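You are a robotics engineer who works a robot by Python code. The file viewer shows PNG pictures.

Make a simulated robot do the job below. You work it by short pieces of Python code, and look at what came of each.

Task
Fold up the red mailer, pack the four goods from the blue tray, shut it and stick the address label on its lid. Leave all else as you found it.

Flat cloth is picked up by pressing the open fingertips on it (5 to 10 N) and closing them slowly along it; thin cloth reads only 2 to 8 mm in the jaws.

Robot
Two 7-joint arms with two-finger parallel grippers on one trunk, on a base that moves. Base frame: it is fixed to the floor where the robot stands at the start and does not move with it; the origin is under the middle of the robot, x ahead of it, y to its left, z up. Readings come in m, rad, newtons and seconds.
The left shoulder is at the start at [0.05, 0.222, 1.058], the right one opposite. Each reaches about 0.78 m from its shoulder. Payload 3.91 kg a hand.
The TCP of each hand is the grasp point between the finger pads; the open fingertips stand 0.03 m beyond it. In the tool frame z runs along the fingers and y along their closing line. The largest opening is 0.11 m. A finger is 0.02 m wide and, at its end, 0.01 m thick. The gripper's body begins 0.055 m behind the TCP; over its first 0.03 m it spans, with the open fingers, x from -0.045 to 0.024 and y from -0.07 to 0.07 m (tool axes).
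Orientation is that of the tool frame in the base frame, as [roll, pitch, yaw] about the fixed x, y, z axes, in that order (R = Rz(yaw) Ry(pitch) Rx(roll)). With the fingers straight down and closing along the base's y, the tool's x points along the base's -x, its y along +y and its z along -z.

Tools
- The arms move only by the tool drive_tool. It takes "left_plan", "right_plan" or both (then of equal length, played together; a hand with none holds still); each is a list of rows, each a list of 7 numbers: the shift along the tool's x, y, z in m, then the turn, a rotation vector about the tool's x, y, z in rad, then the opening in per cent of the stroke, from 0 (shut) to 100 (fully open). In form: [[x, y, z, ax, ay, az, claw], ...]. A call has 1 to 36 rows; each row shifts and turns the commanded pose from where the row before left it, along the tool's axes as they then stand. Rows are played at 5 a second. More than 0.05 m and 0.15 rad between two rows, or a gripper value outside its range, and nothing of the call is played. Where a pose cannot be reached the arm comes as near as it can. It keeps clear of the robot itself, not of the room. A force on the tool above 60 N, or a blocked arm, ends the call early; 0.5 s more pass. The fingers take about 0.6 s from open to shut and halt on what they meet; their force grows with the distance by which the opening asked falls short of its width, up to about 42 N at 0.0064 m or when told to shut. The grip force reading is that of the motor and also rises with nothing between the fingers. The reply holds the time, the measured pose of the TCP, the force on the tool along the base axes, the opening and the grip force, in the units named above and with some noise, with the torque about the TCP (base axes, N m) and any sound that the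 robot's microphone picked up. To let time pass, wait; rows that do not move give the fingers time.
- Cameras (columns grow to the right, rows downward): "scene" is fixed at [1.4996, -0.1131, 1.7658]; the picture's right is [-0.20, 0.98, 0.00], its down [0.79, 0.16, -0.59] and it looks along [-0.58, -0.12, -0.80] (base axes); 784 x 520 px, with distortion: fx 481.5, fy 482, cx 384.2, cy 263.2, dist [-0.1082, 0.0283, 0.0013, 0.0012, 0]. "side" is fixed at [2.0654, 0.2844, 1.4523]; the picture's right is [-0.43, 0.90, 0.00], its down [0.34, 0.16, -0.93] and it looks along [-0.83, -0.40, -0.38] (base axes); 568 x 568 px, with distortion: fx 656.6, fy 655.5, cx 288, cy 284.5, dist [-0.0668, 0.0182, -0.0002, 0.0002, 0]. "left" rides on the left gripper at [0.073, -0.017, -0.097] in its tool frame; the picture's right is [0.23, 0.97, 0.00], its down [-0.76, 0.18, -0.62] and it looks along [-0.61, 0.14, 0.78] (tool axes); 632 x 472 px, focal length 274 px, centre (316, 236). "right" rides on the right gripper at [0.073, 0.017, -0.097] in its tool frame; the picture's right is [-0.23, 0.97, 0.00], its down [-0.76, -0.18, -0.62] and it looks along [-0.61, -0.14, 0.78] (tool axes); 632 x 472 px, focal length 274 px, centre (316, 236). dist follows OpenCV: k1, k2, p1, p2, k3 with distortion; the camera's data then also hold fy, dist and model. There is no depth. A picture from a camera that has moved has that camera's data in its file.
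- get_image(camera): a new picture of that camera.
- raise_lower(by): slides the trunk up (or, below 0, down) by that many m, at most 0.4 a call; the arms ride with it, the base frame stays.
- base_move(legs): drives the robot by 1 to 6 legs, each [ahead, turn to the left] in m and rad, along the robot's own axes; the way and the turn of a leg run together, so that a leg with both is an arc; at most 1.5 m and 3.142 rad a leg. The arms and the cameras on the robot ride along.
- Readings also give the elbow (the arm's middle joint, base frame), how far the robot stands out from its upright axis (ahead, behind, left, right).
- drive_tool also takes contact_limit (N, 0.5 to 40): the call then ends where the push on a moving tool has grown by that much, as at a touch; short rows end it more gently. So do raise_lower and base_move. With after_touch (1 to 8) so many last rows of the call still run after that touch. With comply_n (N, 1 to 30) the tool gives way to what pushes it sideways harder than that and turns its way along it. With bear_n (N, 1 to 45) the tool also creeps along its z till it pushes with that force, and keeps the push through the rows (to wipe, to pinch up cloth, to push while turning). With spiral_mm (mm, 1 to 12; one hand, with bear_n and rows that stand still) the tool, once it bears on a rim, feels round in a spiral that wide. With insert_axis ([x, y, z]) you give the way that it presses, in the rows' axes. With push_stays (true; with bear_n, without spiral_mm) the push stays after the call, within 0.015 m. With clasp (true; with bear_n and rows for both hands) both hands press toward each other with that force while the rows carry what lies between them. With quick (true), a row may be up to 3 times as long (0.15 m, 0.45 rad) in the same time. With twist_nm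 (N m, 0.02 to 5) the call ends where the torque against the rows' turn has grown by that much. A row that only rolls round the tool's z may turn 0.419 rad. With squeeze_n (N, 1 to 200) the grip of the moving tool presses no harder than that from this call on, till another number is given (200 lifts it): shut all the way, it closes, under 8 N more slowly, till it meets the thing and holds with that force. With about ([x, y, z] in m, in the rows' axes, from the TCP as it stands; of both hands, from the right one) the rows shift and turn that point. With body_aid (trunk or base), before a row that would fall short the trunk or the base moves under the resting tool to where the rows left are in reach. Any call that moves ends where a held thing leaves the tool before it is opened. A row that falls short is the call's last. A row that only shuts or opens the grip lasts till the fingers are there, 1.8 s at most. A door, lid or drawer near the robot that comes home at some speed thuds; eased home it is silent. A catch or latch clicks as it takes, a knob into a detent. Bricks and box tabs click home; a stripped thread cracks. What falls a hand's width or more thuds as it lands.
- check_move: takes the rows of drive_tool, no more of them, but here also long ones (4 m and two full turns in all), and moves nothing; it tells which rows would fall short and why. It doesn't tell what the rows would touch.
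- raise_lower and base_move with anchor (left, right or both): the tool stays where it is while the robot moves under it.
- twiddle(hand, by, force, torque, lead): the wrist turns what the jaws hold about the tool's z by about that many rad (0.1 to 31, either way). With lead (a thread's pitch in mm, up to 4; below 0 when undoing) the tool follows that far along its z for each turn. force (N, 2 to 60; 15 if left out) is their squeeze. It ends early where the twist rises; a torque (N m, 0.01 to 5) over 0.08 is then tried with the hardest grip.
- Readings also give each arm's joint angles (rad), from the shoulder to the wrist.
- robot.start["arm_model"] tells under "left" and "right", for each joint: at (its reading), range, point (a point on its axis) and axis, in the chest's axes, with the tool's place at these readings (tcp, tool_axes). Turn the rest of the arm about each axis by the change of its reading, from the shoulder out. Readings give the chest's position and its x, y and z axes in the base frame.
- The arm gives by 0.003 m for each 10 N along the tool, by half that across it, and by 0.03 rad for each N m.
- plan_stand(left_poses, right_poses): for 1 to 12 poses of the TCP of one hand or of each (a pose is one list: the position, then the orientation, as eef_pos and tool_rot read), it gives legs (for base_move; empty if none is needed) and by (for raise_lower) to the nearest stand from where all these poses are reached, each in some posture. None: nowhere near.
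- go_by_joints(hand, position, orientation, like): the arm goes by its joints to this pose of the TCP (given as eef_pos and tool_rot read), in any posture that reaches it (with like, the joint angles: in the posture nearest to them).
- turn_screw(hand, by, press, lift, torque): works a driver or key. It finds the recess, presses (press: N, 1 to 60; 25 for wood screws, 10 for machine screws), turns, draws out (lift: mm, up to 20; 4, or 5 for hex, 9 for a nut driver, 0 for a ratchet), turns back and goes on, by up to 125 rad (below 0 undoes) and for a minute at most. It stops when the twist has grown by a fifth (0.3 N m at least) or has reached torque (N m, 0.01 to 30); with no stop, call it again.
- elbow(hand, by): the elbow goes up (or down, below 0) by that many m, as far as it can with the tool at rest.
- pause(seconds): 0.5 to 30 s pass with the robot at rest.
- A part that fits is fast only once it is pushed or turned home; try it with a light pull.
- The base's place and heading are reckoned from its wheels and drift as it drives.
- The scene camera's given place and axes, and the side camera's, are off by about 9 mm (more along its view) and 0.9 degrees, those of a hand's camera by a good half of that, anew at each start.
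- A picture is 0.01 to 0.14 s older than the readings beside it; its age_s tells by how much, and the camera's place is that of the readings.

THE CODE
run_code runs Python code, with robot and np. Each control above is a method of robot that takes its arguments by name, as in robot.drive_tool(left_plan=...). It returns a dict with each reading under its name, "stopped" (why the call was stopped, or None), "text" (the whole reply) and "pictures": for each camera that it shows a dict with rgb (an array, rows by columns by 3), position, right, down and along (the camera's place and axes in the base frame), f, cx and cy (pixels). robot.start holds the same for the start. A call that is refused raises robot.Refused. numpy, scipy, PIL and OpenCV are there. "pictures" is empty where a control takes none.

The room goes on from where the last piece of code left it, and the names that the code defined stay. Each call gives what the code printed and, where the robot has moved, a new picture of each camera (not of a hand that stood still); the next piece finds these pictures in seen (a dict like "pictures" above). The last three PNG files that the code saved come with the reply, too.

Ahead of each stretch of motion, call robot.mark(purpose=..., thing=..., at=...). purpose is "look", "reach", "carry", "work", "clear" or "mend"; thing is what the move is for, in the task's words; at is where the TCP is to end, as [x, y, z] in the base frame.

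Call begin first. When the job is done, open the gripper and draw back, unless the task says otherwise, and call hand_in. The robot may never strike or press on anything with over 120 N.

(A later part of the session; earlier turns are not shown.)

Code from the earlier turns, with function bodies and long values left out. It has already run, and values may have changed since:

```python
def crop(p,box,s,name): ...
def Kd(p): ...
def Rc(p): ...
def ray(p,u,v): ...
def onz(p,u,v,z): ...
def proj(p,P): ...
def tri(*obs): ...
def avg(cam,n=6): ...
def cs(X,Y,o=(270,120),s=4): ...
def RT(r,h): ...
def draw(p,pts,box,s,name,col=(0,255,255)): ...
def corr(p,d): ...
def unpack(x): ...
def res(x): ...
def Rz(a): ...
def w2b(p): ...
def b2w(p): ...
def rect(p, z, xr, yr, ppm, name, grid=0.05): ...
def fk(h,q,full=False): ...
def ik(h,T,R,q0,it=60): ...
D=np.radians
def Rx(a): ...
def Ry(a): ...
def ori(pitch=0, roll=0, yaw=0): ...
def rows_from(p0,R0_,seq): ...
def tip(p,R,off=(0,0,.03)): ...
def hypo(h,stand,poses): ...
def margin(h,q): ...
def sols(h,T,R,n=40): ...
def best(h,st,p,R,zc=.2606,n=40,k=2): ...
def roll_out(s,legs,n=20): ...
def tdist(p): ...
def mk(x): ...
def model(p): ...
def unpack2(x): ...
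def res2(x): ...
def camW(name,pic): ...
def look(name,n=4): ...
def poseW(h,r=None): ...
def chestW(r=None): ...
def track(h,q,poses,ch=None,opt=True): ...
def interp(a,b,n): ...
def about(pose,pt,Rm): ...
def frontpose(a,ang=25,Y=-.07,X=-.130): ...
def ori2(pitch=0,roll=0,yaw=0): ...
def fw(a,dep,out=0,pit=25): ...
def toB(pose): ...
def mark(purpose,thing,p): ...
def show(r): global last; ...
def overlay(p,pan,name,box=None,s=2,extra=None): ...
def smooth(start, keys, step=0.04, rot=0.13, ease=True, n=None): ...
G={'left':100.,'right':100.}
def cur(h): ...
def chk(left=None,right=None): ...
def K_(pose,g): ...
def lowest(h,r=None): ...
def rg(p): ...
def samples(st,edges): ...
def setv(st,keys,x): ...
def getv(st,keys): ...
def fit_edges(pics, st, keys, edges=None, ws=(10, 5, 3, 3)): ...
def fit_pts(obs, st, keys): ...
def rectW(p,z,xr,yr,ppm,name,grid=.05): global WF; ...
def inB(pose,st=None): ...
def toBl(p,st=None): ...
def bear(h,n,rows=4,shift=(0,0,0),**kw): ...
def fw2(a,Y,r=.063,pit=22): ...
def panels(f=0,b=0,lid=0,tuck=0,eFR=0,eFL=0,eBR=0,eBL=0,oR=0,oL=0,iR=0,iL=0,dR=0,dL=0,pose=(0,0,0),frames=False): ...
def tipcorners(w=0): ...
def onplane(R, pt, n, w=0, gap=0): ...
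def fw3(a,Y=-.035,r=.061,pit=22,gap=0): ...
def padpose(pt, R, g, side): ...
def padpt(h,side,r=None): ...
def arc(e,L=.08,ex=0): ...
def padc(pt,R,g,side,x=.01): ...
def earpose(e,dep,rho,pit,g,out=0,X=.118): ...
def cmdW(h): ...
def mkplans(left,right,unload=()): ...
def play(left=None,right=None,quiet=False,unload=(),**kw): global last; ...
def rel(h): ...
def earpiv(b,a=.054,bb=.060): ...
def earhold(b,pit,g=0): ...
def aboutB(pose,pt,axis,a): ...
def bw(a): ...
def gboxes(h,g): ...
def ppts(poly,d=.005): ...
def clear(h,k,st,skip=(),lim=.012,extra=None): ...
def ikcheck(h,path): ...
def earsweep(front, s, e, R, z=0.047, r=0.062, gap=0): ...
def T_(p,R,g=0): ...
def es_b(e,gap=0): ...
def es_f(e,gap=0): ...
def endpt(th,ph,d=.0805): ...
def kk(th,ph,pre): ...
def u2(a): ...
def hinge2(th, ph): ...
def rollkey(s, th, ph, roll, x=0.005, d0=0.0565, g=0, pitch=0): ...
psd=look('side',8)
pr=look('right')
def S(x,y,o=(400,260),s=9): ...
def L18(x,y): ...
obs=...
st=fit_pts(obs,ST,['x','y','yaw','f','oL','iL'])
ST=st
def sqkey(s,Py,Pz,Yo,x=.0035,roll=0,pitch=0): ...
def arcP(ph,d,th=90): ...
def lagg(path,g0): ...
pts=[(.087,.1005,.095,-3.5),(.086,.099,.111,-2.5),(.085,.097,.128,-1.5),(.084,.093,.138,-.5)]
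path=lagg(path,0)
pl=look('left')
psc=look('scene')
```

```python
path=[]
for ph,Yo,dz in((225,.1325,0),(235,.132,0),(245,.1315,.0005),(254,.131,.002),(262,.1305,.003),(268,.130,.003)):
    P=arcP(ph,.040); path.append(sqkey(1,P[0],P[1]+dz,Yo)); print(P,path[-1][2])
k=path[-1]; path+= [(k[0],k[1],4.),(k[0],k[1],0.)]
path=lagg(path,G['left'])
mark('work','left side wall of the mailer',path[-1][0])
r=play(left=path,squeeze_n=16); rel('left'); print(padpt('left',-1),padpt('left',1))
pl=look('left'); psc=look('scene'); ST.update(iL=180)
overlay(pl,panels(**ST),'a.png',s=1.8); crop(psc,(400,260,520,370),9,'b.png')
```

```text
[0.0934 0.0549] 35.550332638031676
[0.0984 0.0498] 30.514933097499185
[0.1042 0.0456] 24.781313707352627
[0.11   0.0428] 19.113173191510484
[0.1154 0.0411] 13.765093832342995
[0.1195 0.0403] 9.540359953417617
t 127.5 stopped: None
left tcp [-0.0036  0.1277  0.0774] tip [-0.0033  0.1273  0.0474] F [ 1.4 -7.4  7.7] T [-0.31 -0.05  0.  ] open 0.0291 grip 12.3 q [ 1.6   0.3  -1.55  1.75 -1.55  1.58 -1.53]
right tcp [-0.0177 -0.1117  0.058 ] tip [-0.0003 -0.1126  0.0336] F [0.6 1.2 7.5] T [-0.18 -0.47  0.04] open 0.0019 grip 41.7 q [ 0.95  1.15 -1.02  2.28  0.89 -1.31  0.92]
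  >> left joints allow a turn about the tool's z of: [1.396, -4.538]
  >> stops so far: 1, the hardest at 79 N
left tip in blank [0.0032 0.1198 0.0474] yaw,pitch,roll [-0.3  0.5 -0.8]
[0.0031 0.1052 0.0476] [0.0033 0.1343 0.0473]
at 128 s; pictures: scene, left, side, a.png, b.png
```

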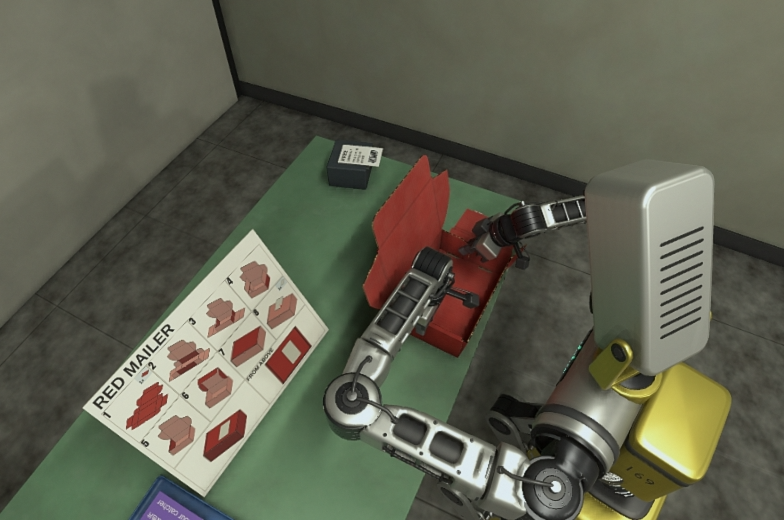

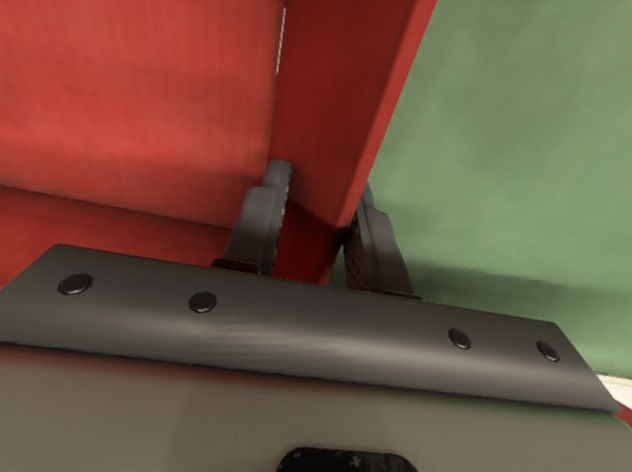

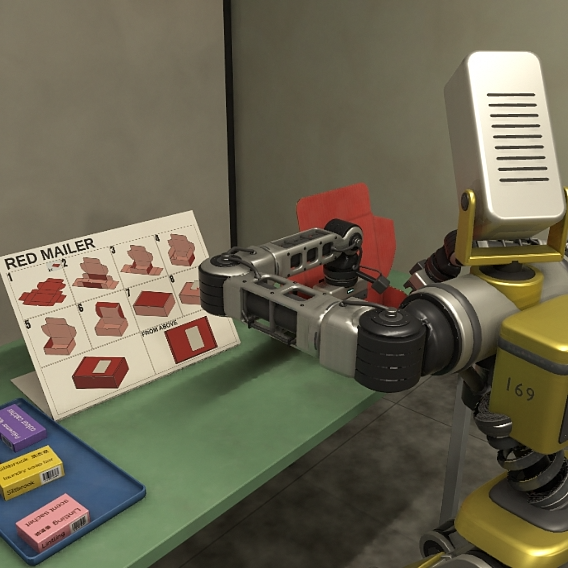

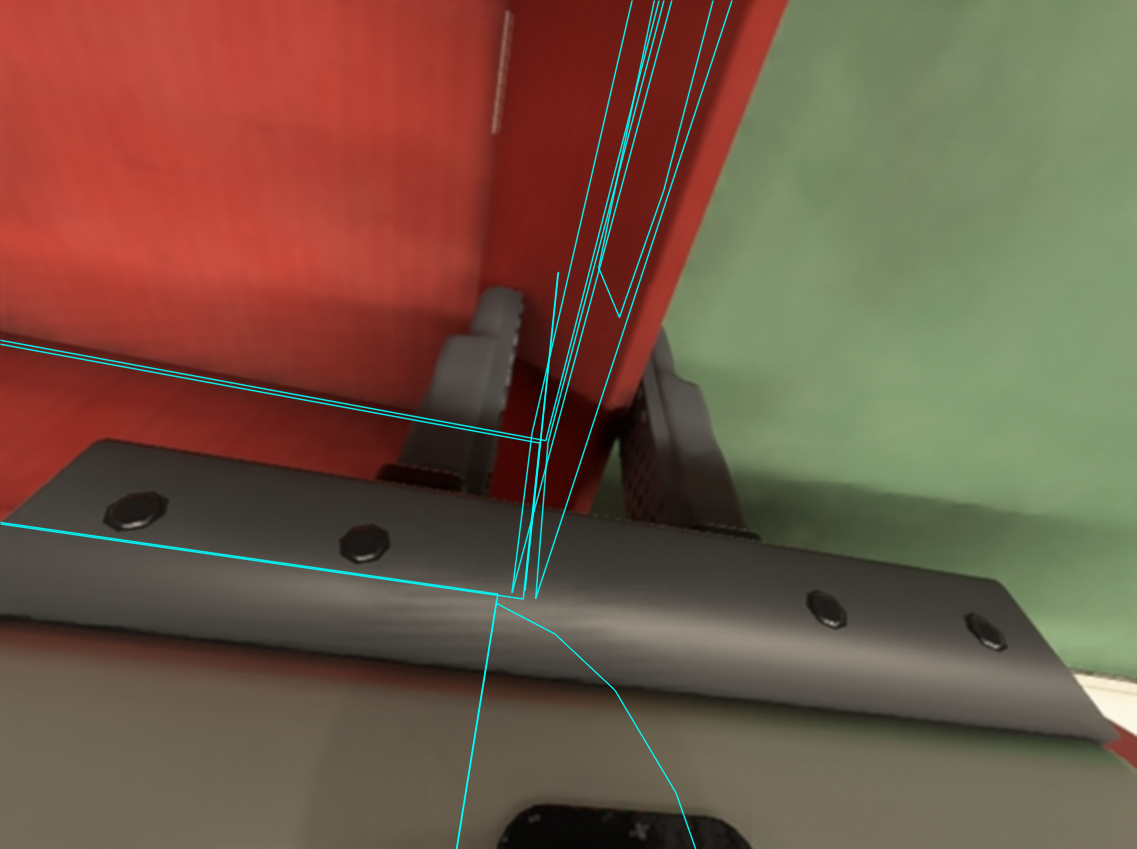

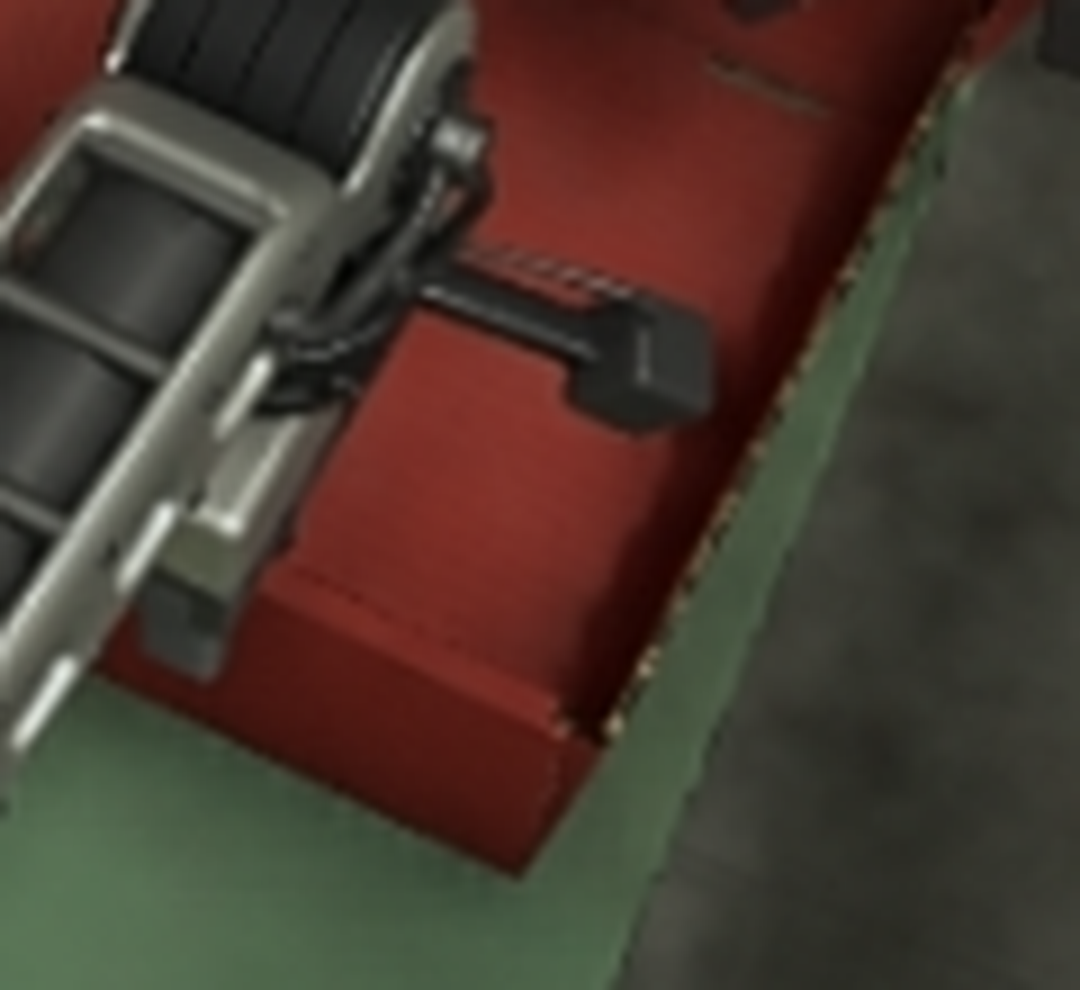

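```python
pl=look('left',8); psc=look('scene',8); pr=look('right')
im=pl['rgb'].astype(float); im=(255*(im/255)**.6).clip(0,255).astype(np.uint8)
crop(im,(200,0,460,300),3.6,'a.png')
obs=[(psc,'front',2,S(612,738)),(psc,'front',(1,2),S(790,400)),(psc,'front',(1,2),S(950,85)),(psc,'oL',0,S(520,875)),(psc,'oL',(0,3),S(95,665)),(psc,'oL',1,S(550,738)),(psc,'oL',(1,2),S(255,590)),
     (pl,'base',(2,3),L18(0,335)),(pl,'base',(2,3),L18(400,410)),(pl,'iL',(1,2),L18(512,15)),(pl,'iL',(1,2),L18(483,260)),(pl,'oL',(1,2),L18(785,0)),(pl,'oL',(1,2),L18(590,510))]
st=fit_pts(obs,ST,['x','y','yaw','f','oL','iL'])
overlay({**pl,'rgb':im},panels(**st),'b.png',box=(200,0,460,300),s=3.6)
print([toBl(p,st) for p in panels(**st)['iL']]); print(toBl(poseW('left')[0]+poseW('left')[1][:,2]*.03,st))
crop(pr,(0,0,632,472),1.6,'c.png')
```

```text
fit {'x': -14.8, 'y': 12.1, 'yaw': -3.3, 'f': 82.3, 'oL': 87.6, 'iL': 154.2} [ 0.2 -0.1 -0.1  0.  -0.2  0.1  0.   0.6 -0.1  0.1  0.1  0.1  0.1 -0.1
  0.1 -0.1]
[array([-0.081 ,  0.1245,  0.0832]), array([-0.0776,  0.0887,  0.0162]), array([0.0776, 0.0887, 0.0162]), array([0.081 , 0.1245, 0.0832])]
[0.0048 0.1157 0.0474]
at 128 s; pictures: a.png, b.png, c.png
```

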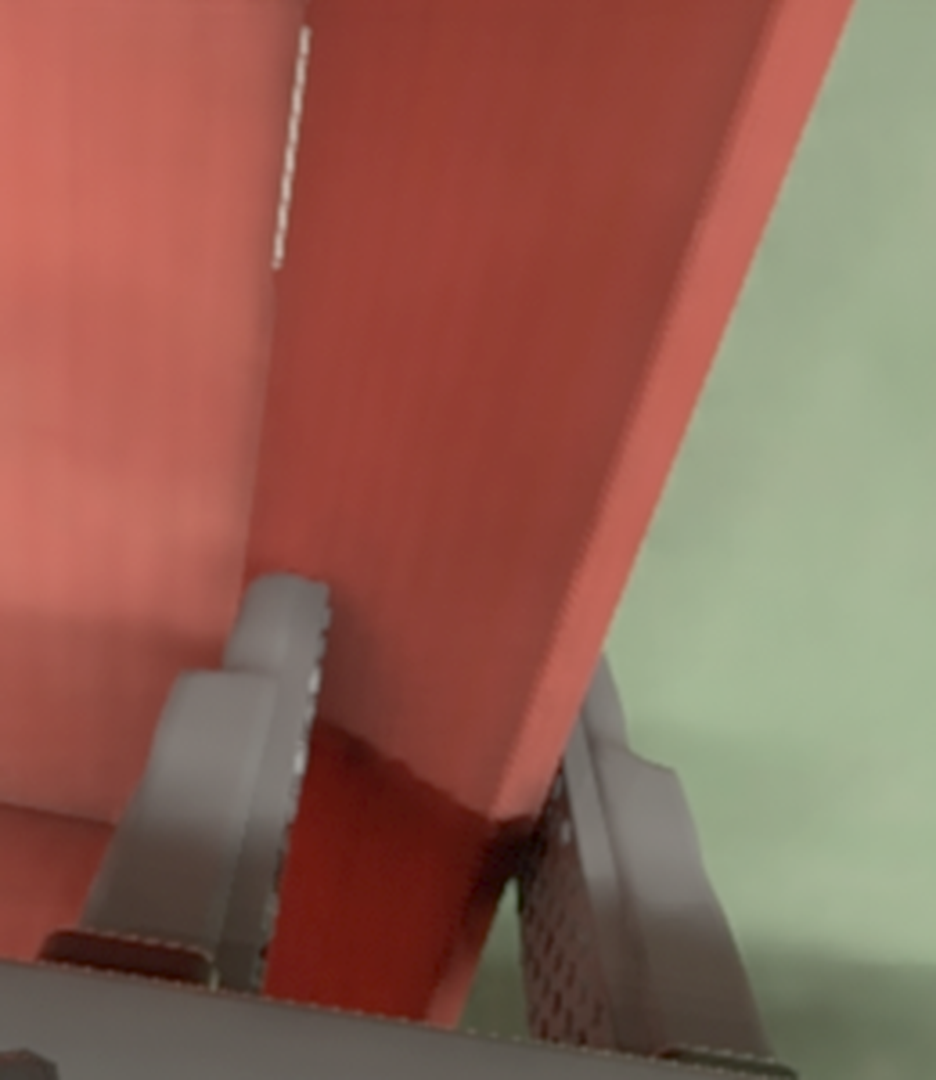

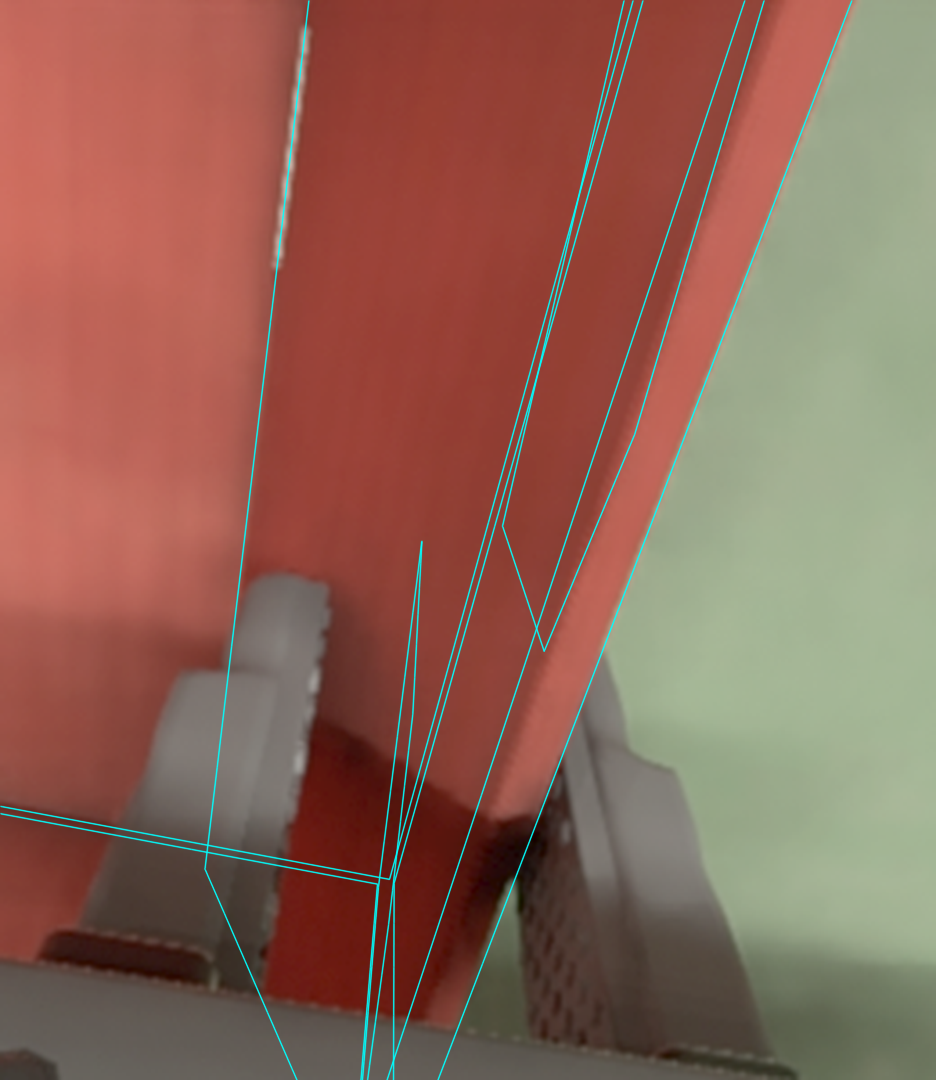

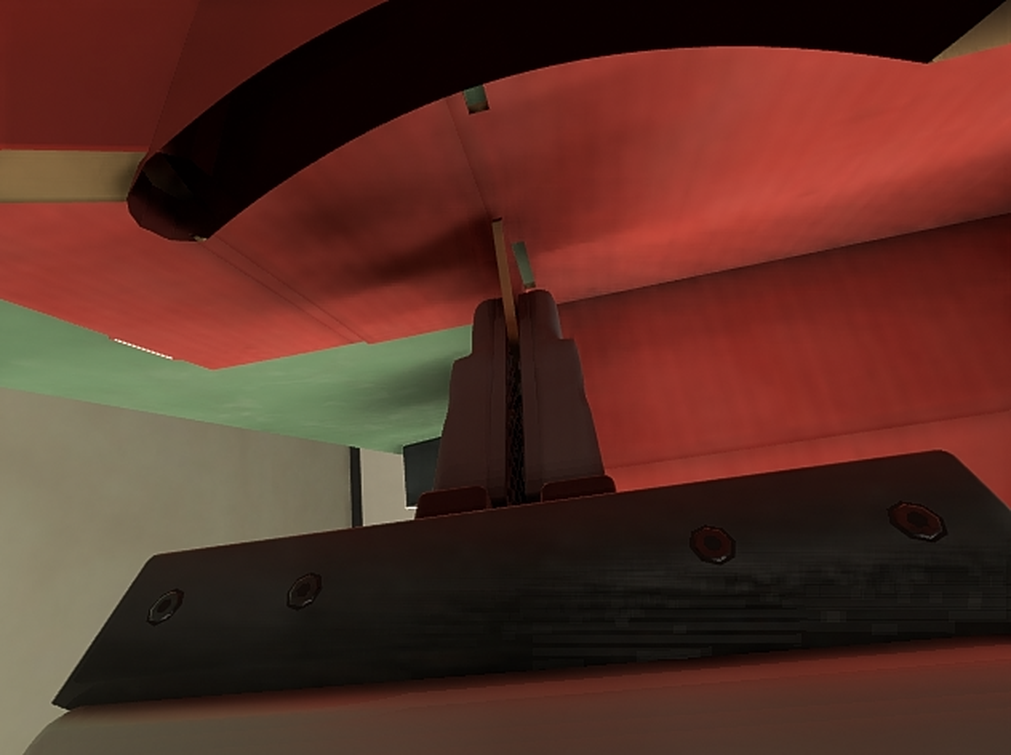

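```python
ST=st
p,R,g=cur('left'); yb=Rz(D(ST['pose'][2]))@np.array([0,1,0.])
s=(R.T@(yb*.0008)).tolist()
r=robot.drive_tool(left_plan=[s+[0,0,0,0]]*4+[[0,0,0,0,0,0,0]]*2,squeeze_n=34); show(r); rel('left'); print(padpt('left',-1),padpt('left',1))
pl=look('left'); psc=look('scene')
im=(255*(pl['rgb']/255.)**.6).astype(np.uint8); crop(im,(200,0,460,300),3.6,'a.png'); crop(psc,(400,260,520,370),9,'b.png')
```

```text
t 129.2 stopped: None
left tcp [-0.0025  0.1337  0.0754] tip [-0.0022  0.1336  0.0454] F [ 0.2 -0.4  5.2] T [-0.38  0.06  0.  ] open 0.0157 grip 25.7 q [ 1.6   0.32 -1.55  1.76 -1.55  1.59 -1.53]
right tcp [-0.0176 -0.1115  0.058 ] tip [-0.0003 -0.1125  0.0336] F [-1.5  0.3  8. ] T [-0.12 -0.43  0.06] open 0.0019 grip 41.9 q [ 0.95  1.15 -1.02  2.28  0.89 -1.31  0.92]
  >> left joints allow a turn about the tool's z of: [1.396, -4.538]
  >> stops so far: 1, the hardest at 79 N
left tip in blank [0.0055 0.122  0.0454] yaw,pitch,roll [ 0.1  0.4 -0.3]
[0.0055 0.1141 0.0455] [0.0055 0.1298 0.0454]
at 130 s; pictures: scene, left, side, a.png, b.png
```

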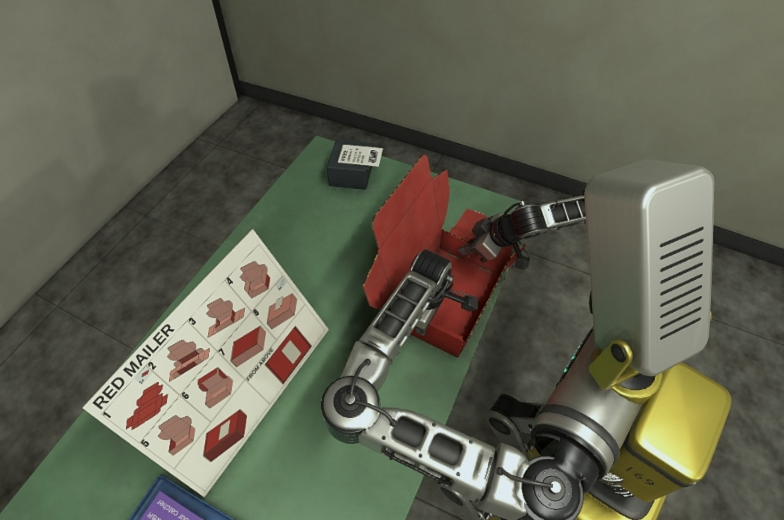

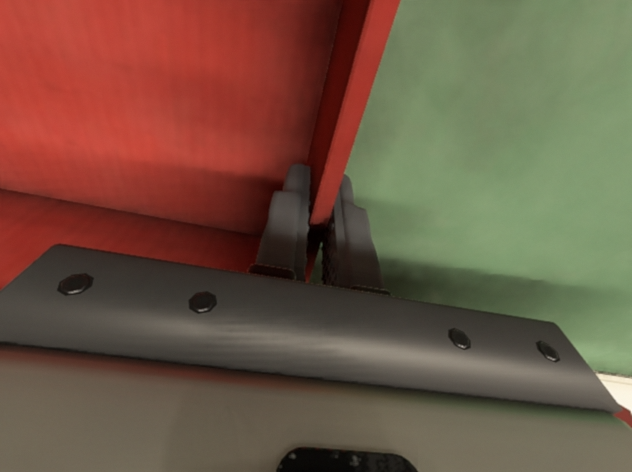

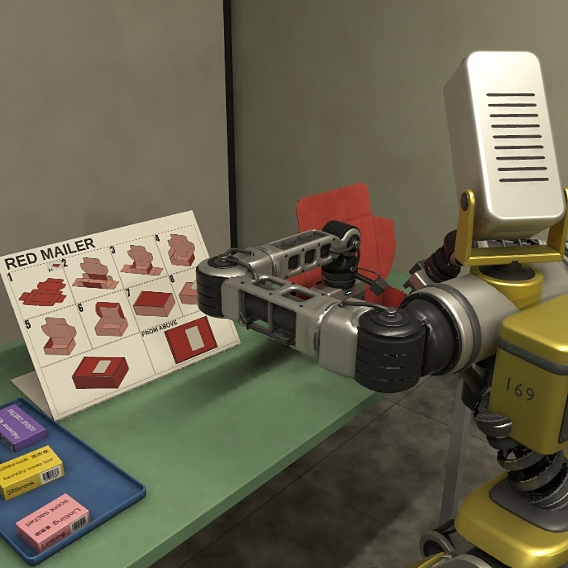

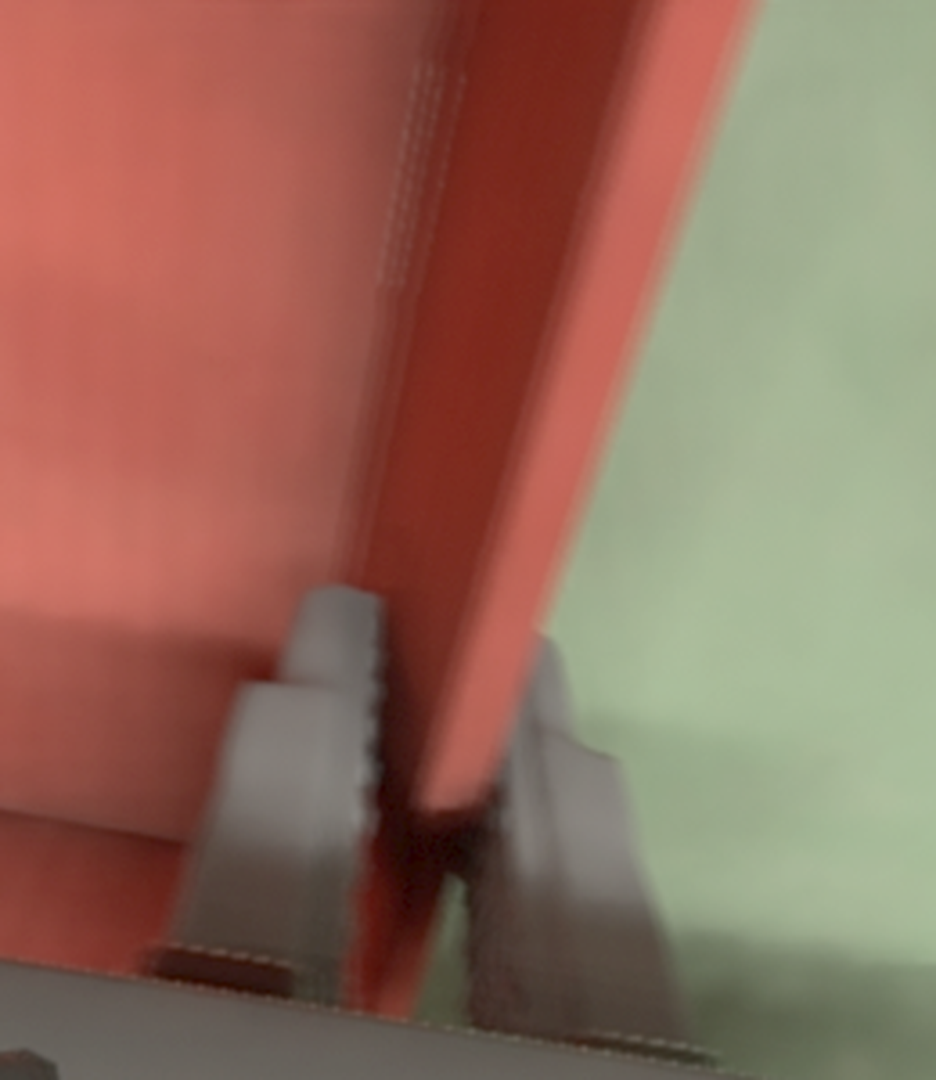

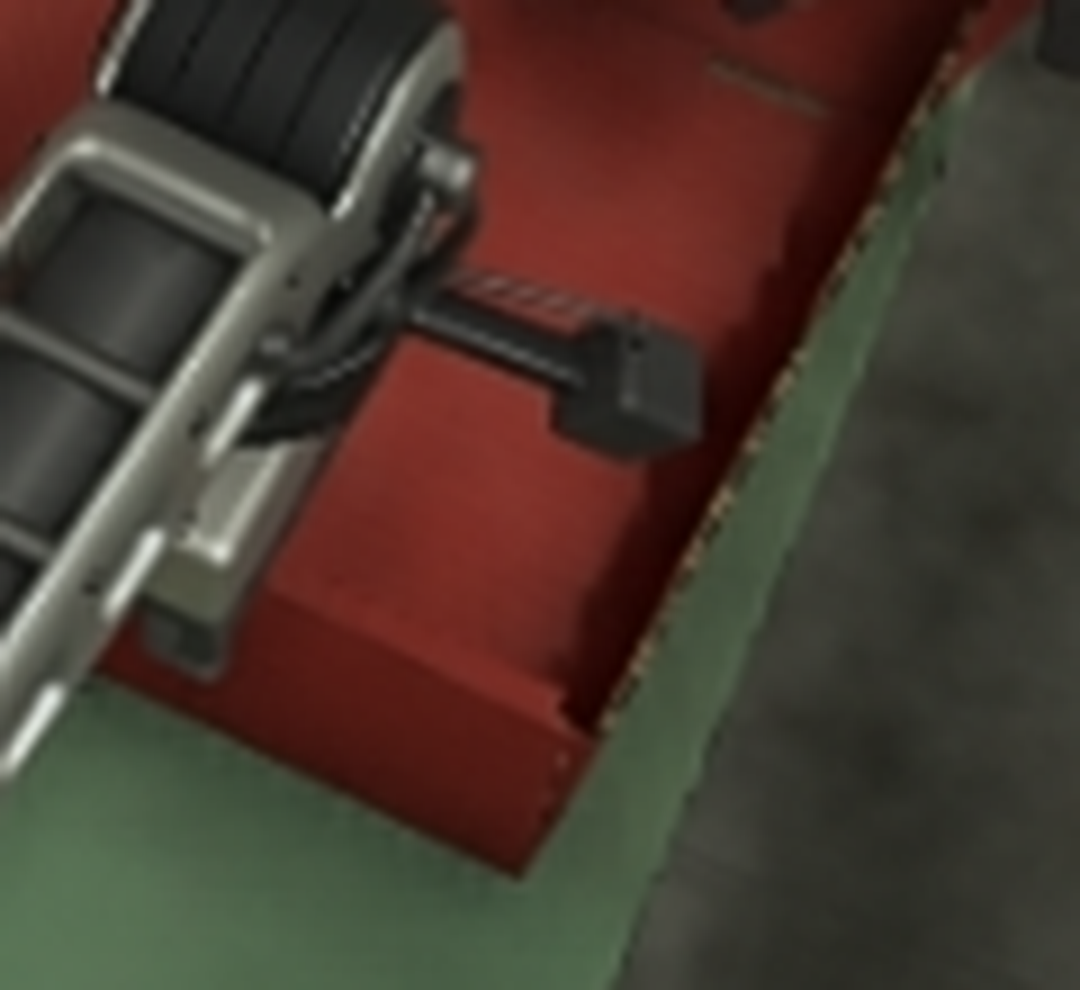

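```python
p,R,g=cur('left')
s=(R.T@(yb*.0008+[0,0,-.0008])).tolist()
r=robot.drive_tool(left_plan=[s+[0,0,0,0]]*4+[[0,0,0,0,0,0,0]]*2,squeeze_n=200); show(r); rel('left'); print(padpt('left',-1),padpt('left',1))
pl=look('left'); psc=look('scene')
im=(255*(pl['rgb']/255.)**.6).astype(np.uint8); crop(im,(200,0,460,300),3.6,'a.png'); crop(psc,(400,260,520,370),9,'b.png')
```

```text
t 131.2 stopped: None
left tcp [-0.002   0.1366  0.0745] tip [-0.0018  0.1365  0.0445] F [ 1.8 -2.5  9.4] T [ 0.14  0.1  -0.07] open 0.0085 grip 22.1 q [ 1.6   0.32 -1.56  1.77 -1.55  1.59 -1.53]
right tcp [-0.0176 -0.1117  0.058 ] tip [-0.0002 -0.1128  0.0336] F [-0.8  0.4  7.7] T [-0.15 -0.42  0.07] open 0.0019 grip 42.4 q [ 0.95  1.15 -1.02  2.28  0.89 -1.31  0.92]
  >> left joints allow a turn about the tool's z of: [1.396, -4.538]
  >> stops so far: 1, the hardest at 79 N
left tip in blank [0.0058 0.125  0.0445] yaw,pitch,roll [ 0.1  0.4 -0. ]
[0.0058 0.1207 0.0445] [0.0058 0.1292 0.0445]
at 131 s; pictures: scene, side, a.png, b.png
```

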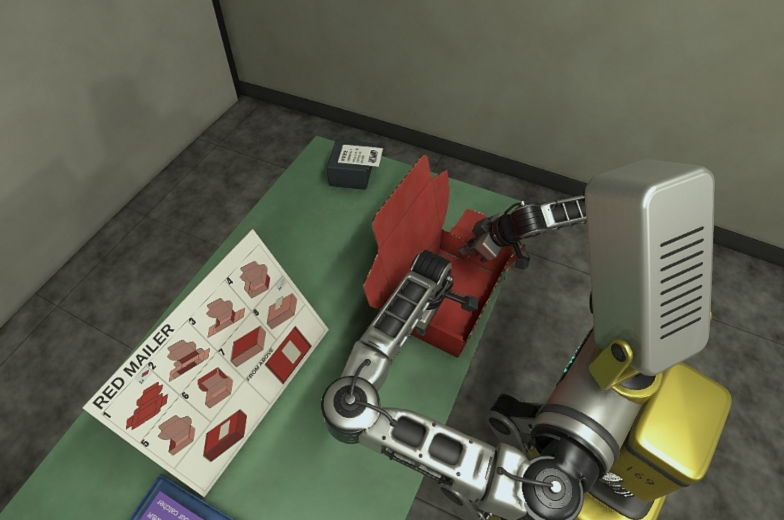

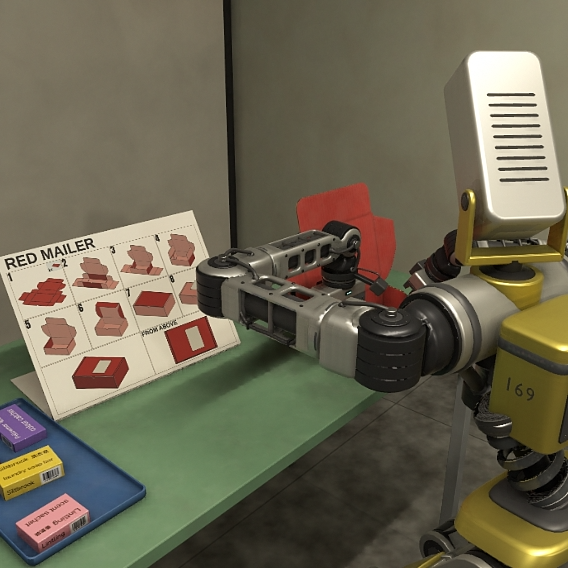

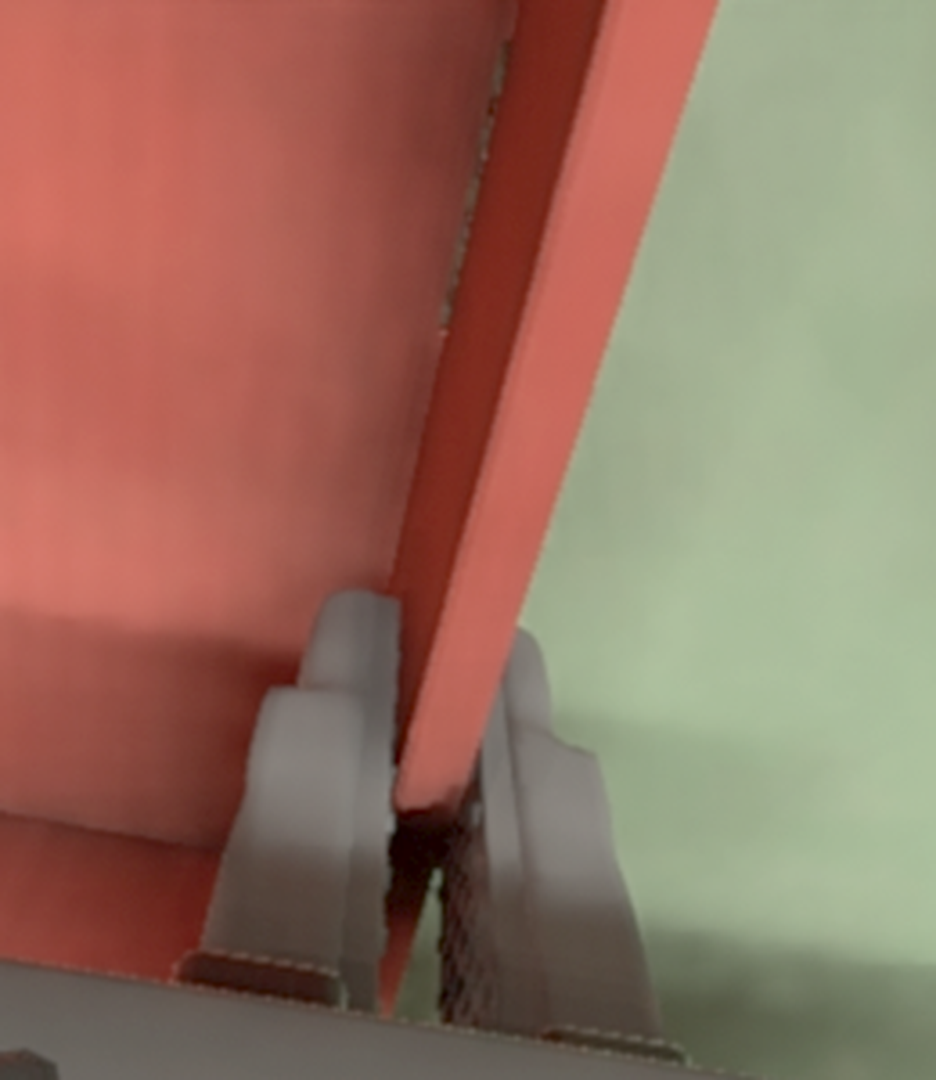

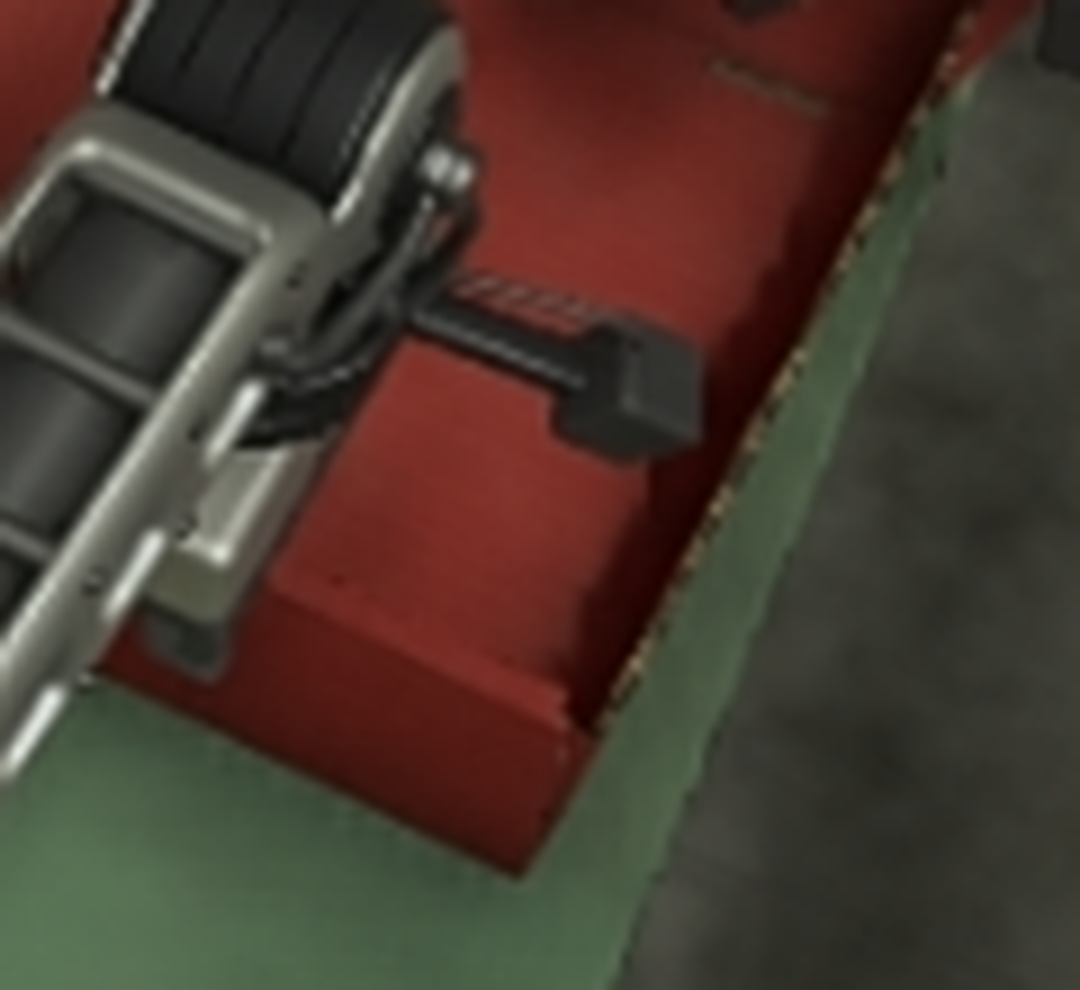

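```python
print(r['text'])
g_=robot.get_image(camera='left'); print(g_['text'])
pl=look('left',10); pr=look('right',6)
im=(255*(pl['rgb']/255.)**.6).astype(np.uint8); crop(im,(295,0,375,110),10,'a.png')
overlay({**pl,'rgb':im},None,'b.png',box=(295,0,375,110),s=10,extra=np.array([inB((np.array([x,y,z]),np.eye(3)))[0] for x in(-.062,-.045,-.027) for y,z in((.1205,.0023),(.1205,.0068))]))
crop(pr,(0,0,632,472),1.6,'c.png')
```

```text
time_s: 131.2
left_eef_pos: [0.9694, -0.1219, 0.8738]
left_tool_rot: [-3.141, 0.007, 1.242]
left_wrist_force: [-2.9, -1.1, 9.4]
left_mean force: [-3.41, -1.39, 10.3]
left_ft_torque: [0.06, -0.16, -0.07]
left_opening: 0.0085
left_grasp_force: 22.1
left_joint angles: [1.597, 0.323, -1.555, 1.766, -1.548, 1.59, -1.532]
left_elbow: [1.2449, -0.2086, 1.0567]
right_eef_pos: [0.7345, -0.0399, 0.8573]
right_tool_rot: [3.139, 0.618, 1.233]
right_wrist_force: [0.6, 0.7, 7.7]
right_mean force: [0.7, 0.63, 8.23]
right_ft_torque: [-0.36, 0.26, 0.07]
right_opening: 0.0019
right_grasp_force: 42.4
right_joint angles: [0.949, 1.152, -1.019, 2.279, 0.89, -1.312, 0.92]
right_elbow: [0.6373, 0.319, 0.9779]
left joints allow a turn about the tool's z of: [1.396, -4.538]
trunk travel left (down, up): [-0.289, 0.194]
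robot x, y, heading: [1.1444, 0.2338, -2.071]
stands out: [0.461, 0.293, 0.348, 0.555]
chest position: [1.1461, 0.2333, 1.0491]
chest axes: [[-0.4751, -0.8799, 0.0012], [0.8799, -0.4751, -0.0001], [0.0007, 0.001, 1.0]]
stops so far: 1, the hardest at 79 N
taken
at 131 s; pictures: a.png, b.png, c.png
```

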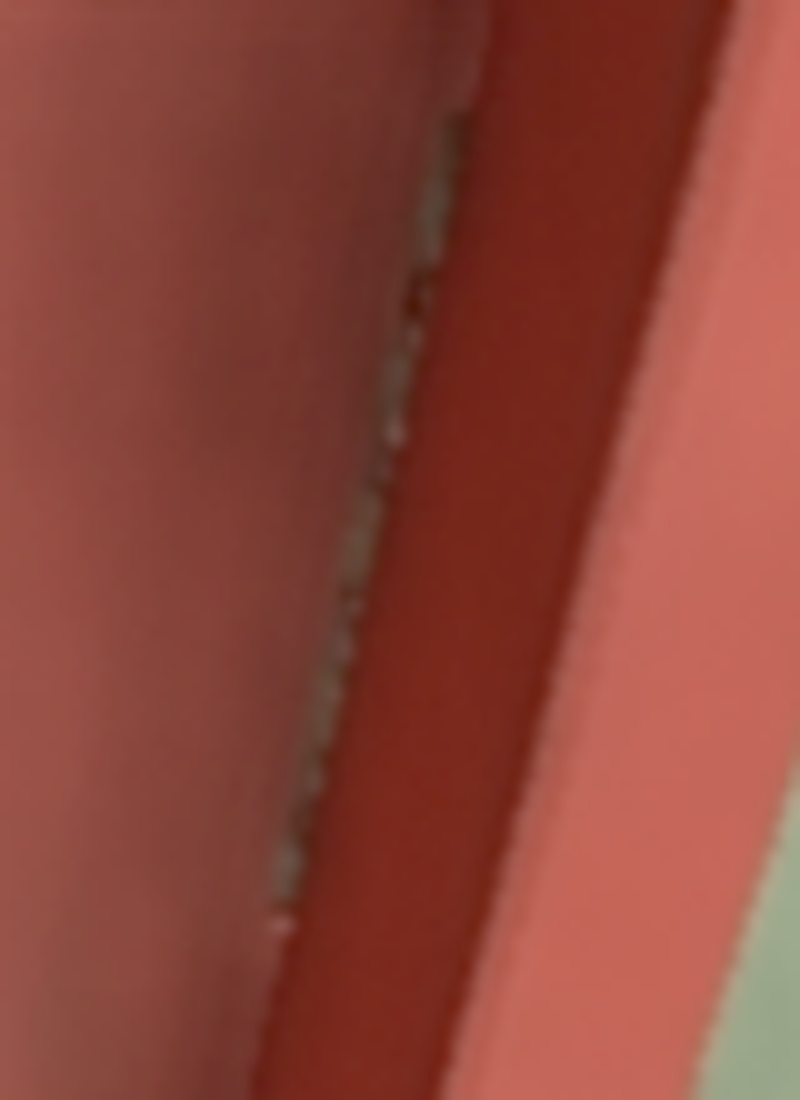

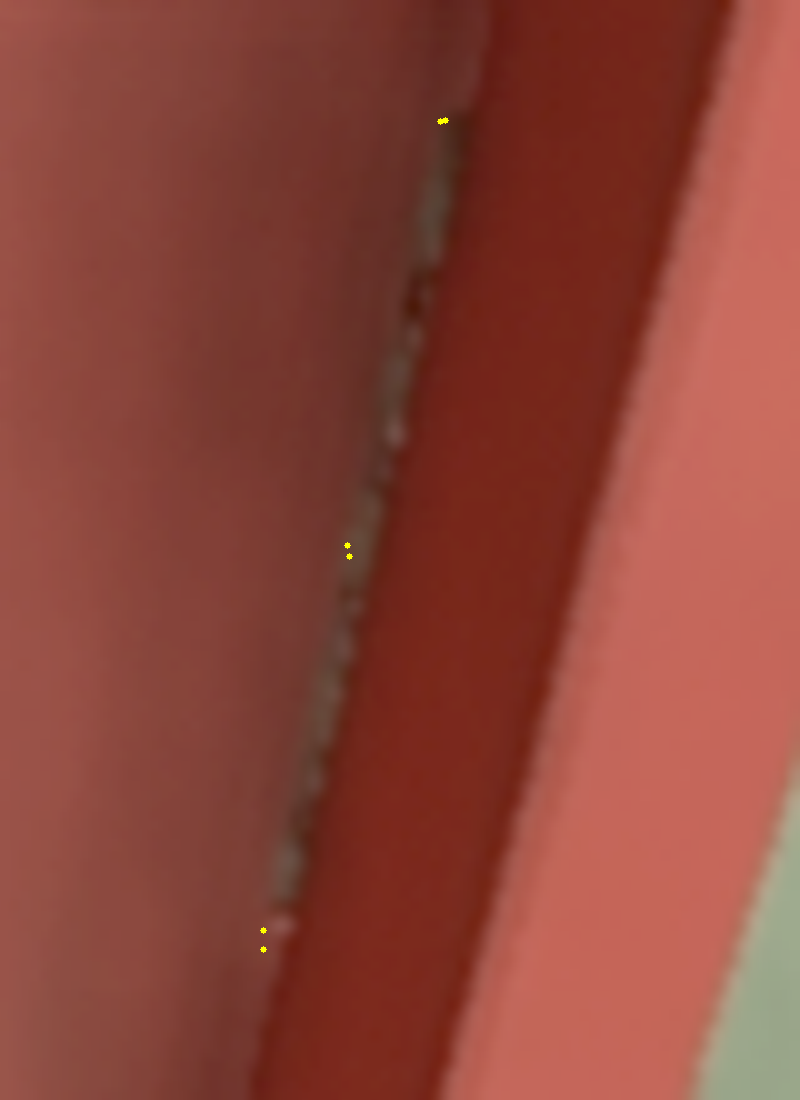

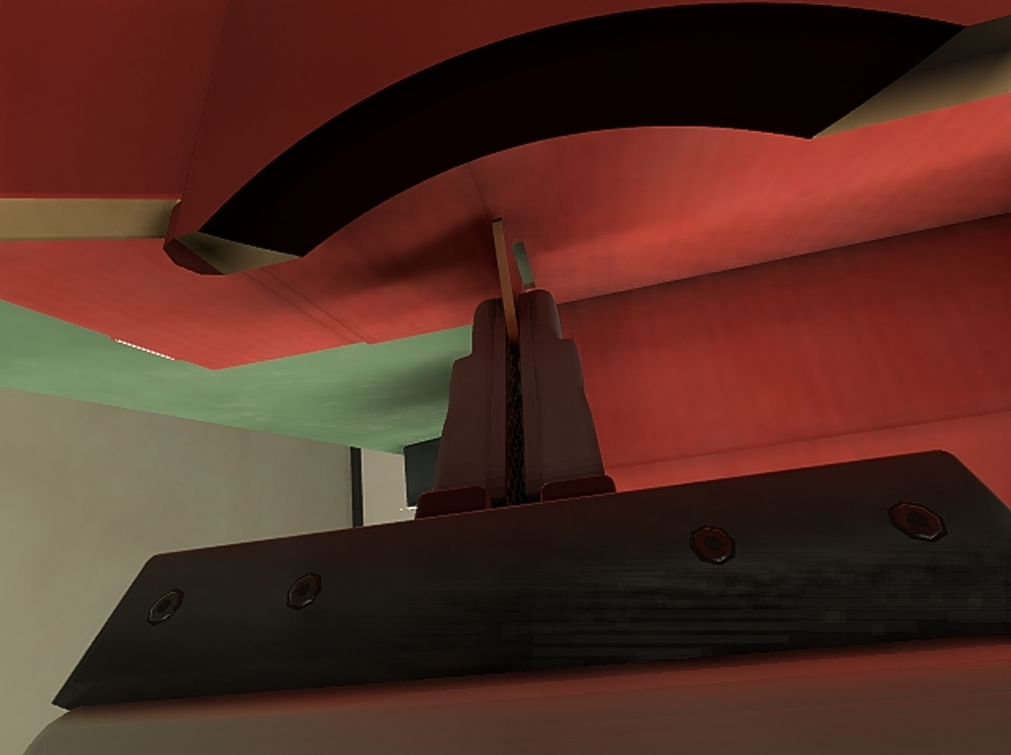

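```python
p,R,g=cur('left')
s=(R.T@np.array([0,0,-.002])).tolist()
mark('work','left side wall of the mailer',p-[0,0,.002])
r=robot.drive_tool(left_plan=[s+[0,0,0,0]]*3+[[0,0,0,0,0,0,0]]*2); show(r); rel('left')
pl=look('left',3); im=(255*(pl['rgb']/255.)**.6).astype(np.uint8); crop(im,(295,0,375,110),10,'a.png')
```

```text
t 132.3 stopped: None
left tcp [-0.002   0.1367  0.0744] tip [-0.0018  0.1366  0.0444] F [ 2.6 -1.4 23. ] T [ 0.24  0.24 -0.07] open 0.0085 grip 22.2 q [ 1.6   0.32 -1.55  1.76 -1.55  1.59 -1.53]
right tcp [-0.0176 -0.1117  0.058 ] tip [-0.0002 -0.1128  0.0336] F [0.9 0.5 8.7] T [-0.16 -0.4   0.05] open 0.0019 grip 42.3 q [ 0.95  1.15 -1.02  2.28  0.89 -1.31  0.92]
  >> left joints allow a turn about the tool's z of: [1.396, -4.538]
  >> stops so far: 1, the hardest at 79 N
left tip in blank [0.0058 0.125  0.0444] yaw,pitch,roll [ 0.1  0.4 -0.1]
at 132 s; pictures: scene, side, a.png
```

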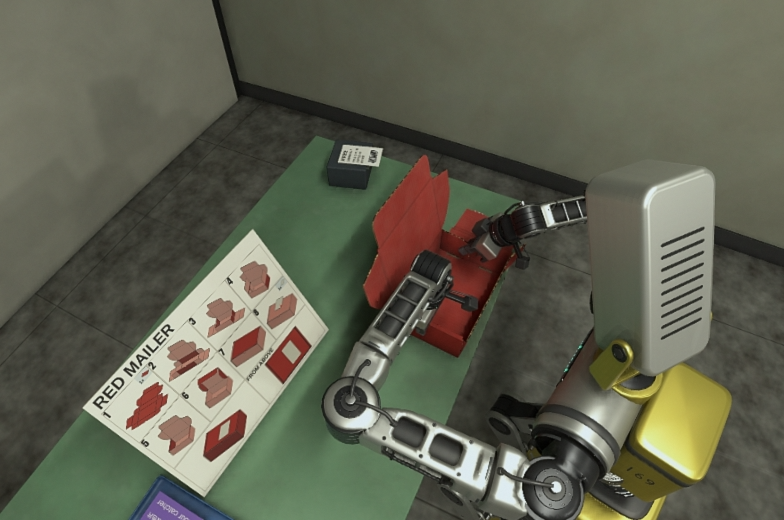

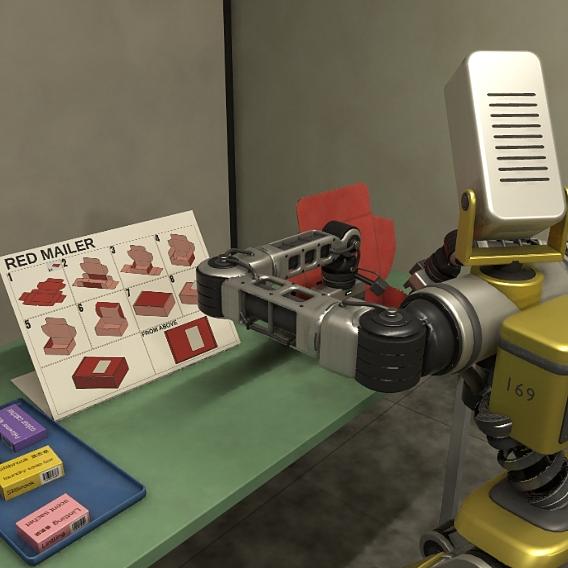

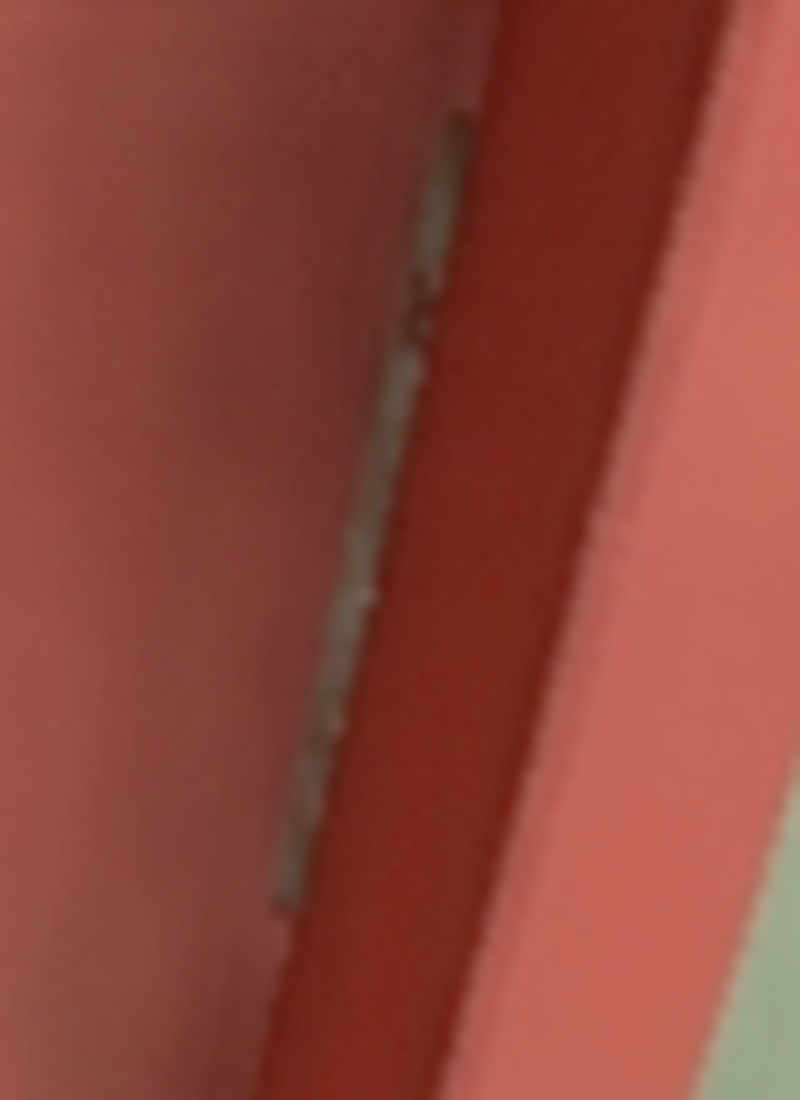

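```python
s=(R.T@np.array([0,0,-.0025])).tolist()
r=robot.drive_tool(left_plan=[s+[0,0,0,0]]*4+[[0,0,0,0,0,0,0]]*2); show(r); rel('left')
pl=look('left',3); im=(255*(pl['rgb']/255.)**.6).astype(np.uint8); crop(im,(200,0,460,300),3.6,'a.png')
```

```text
t 133.8 stopped: None
left tcp [-0.0026  0.1385  0.0716] tip [-0.0021  0.1385  0.0416] F [-1.   2.1 35.8] T [ 0.21 -0.02 -0.18] open 0.0081 grip 42.0 q [ 1.59  0.32 -1.56  1.77 -1.56  1.58 -1.53]
right tcp [-0.0176 -0.1116  0.058 ] tip [-0.0002 -0.1127  0.0336] F [1.6 0.5 6.6] T [-0.17 -0.39  0.07] open 0.0019 grip 42.2 q [ 0.95  1.15 -1.02  2.28  0.89 -1.31  0.92]
  >> left joints allow a turn about the tool's z of: [1.396, -4.538]
  >> stops so far: 1, the hardest at 79 N
left tip in blank [0.0054 0.1269 0.0416] yaw,pitch,roll [0.1 1.1 0. ]
at 134 s; pictures: scene, left, side, a.png
```

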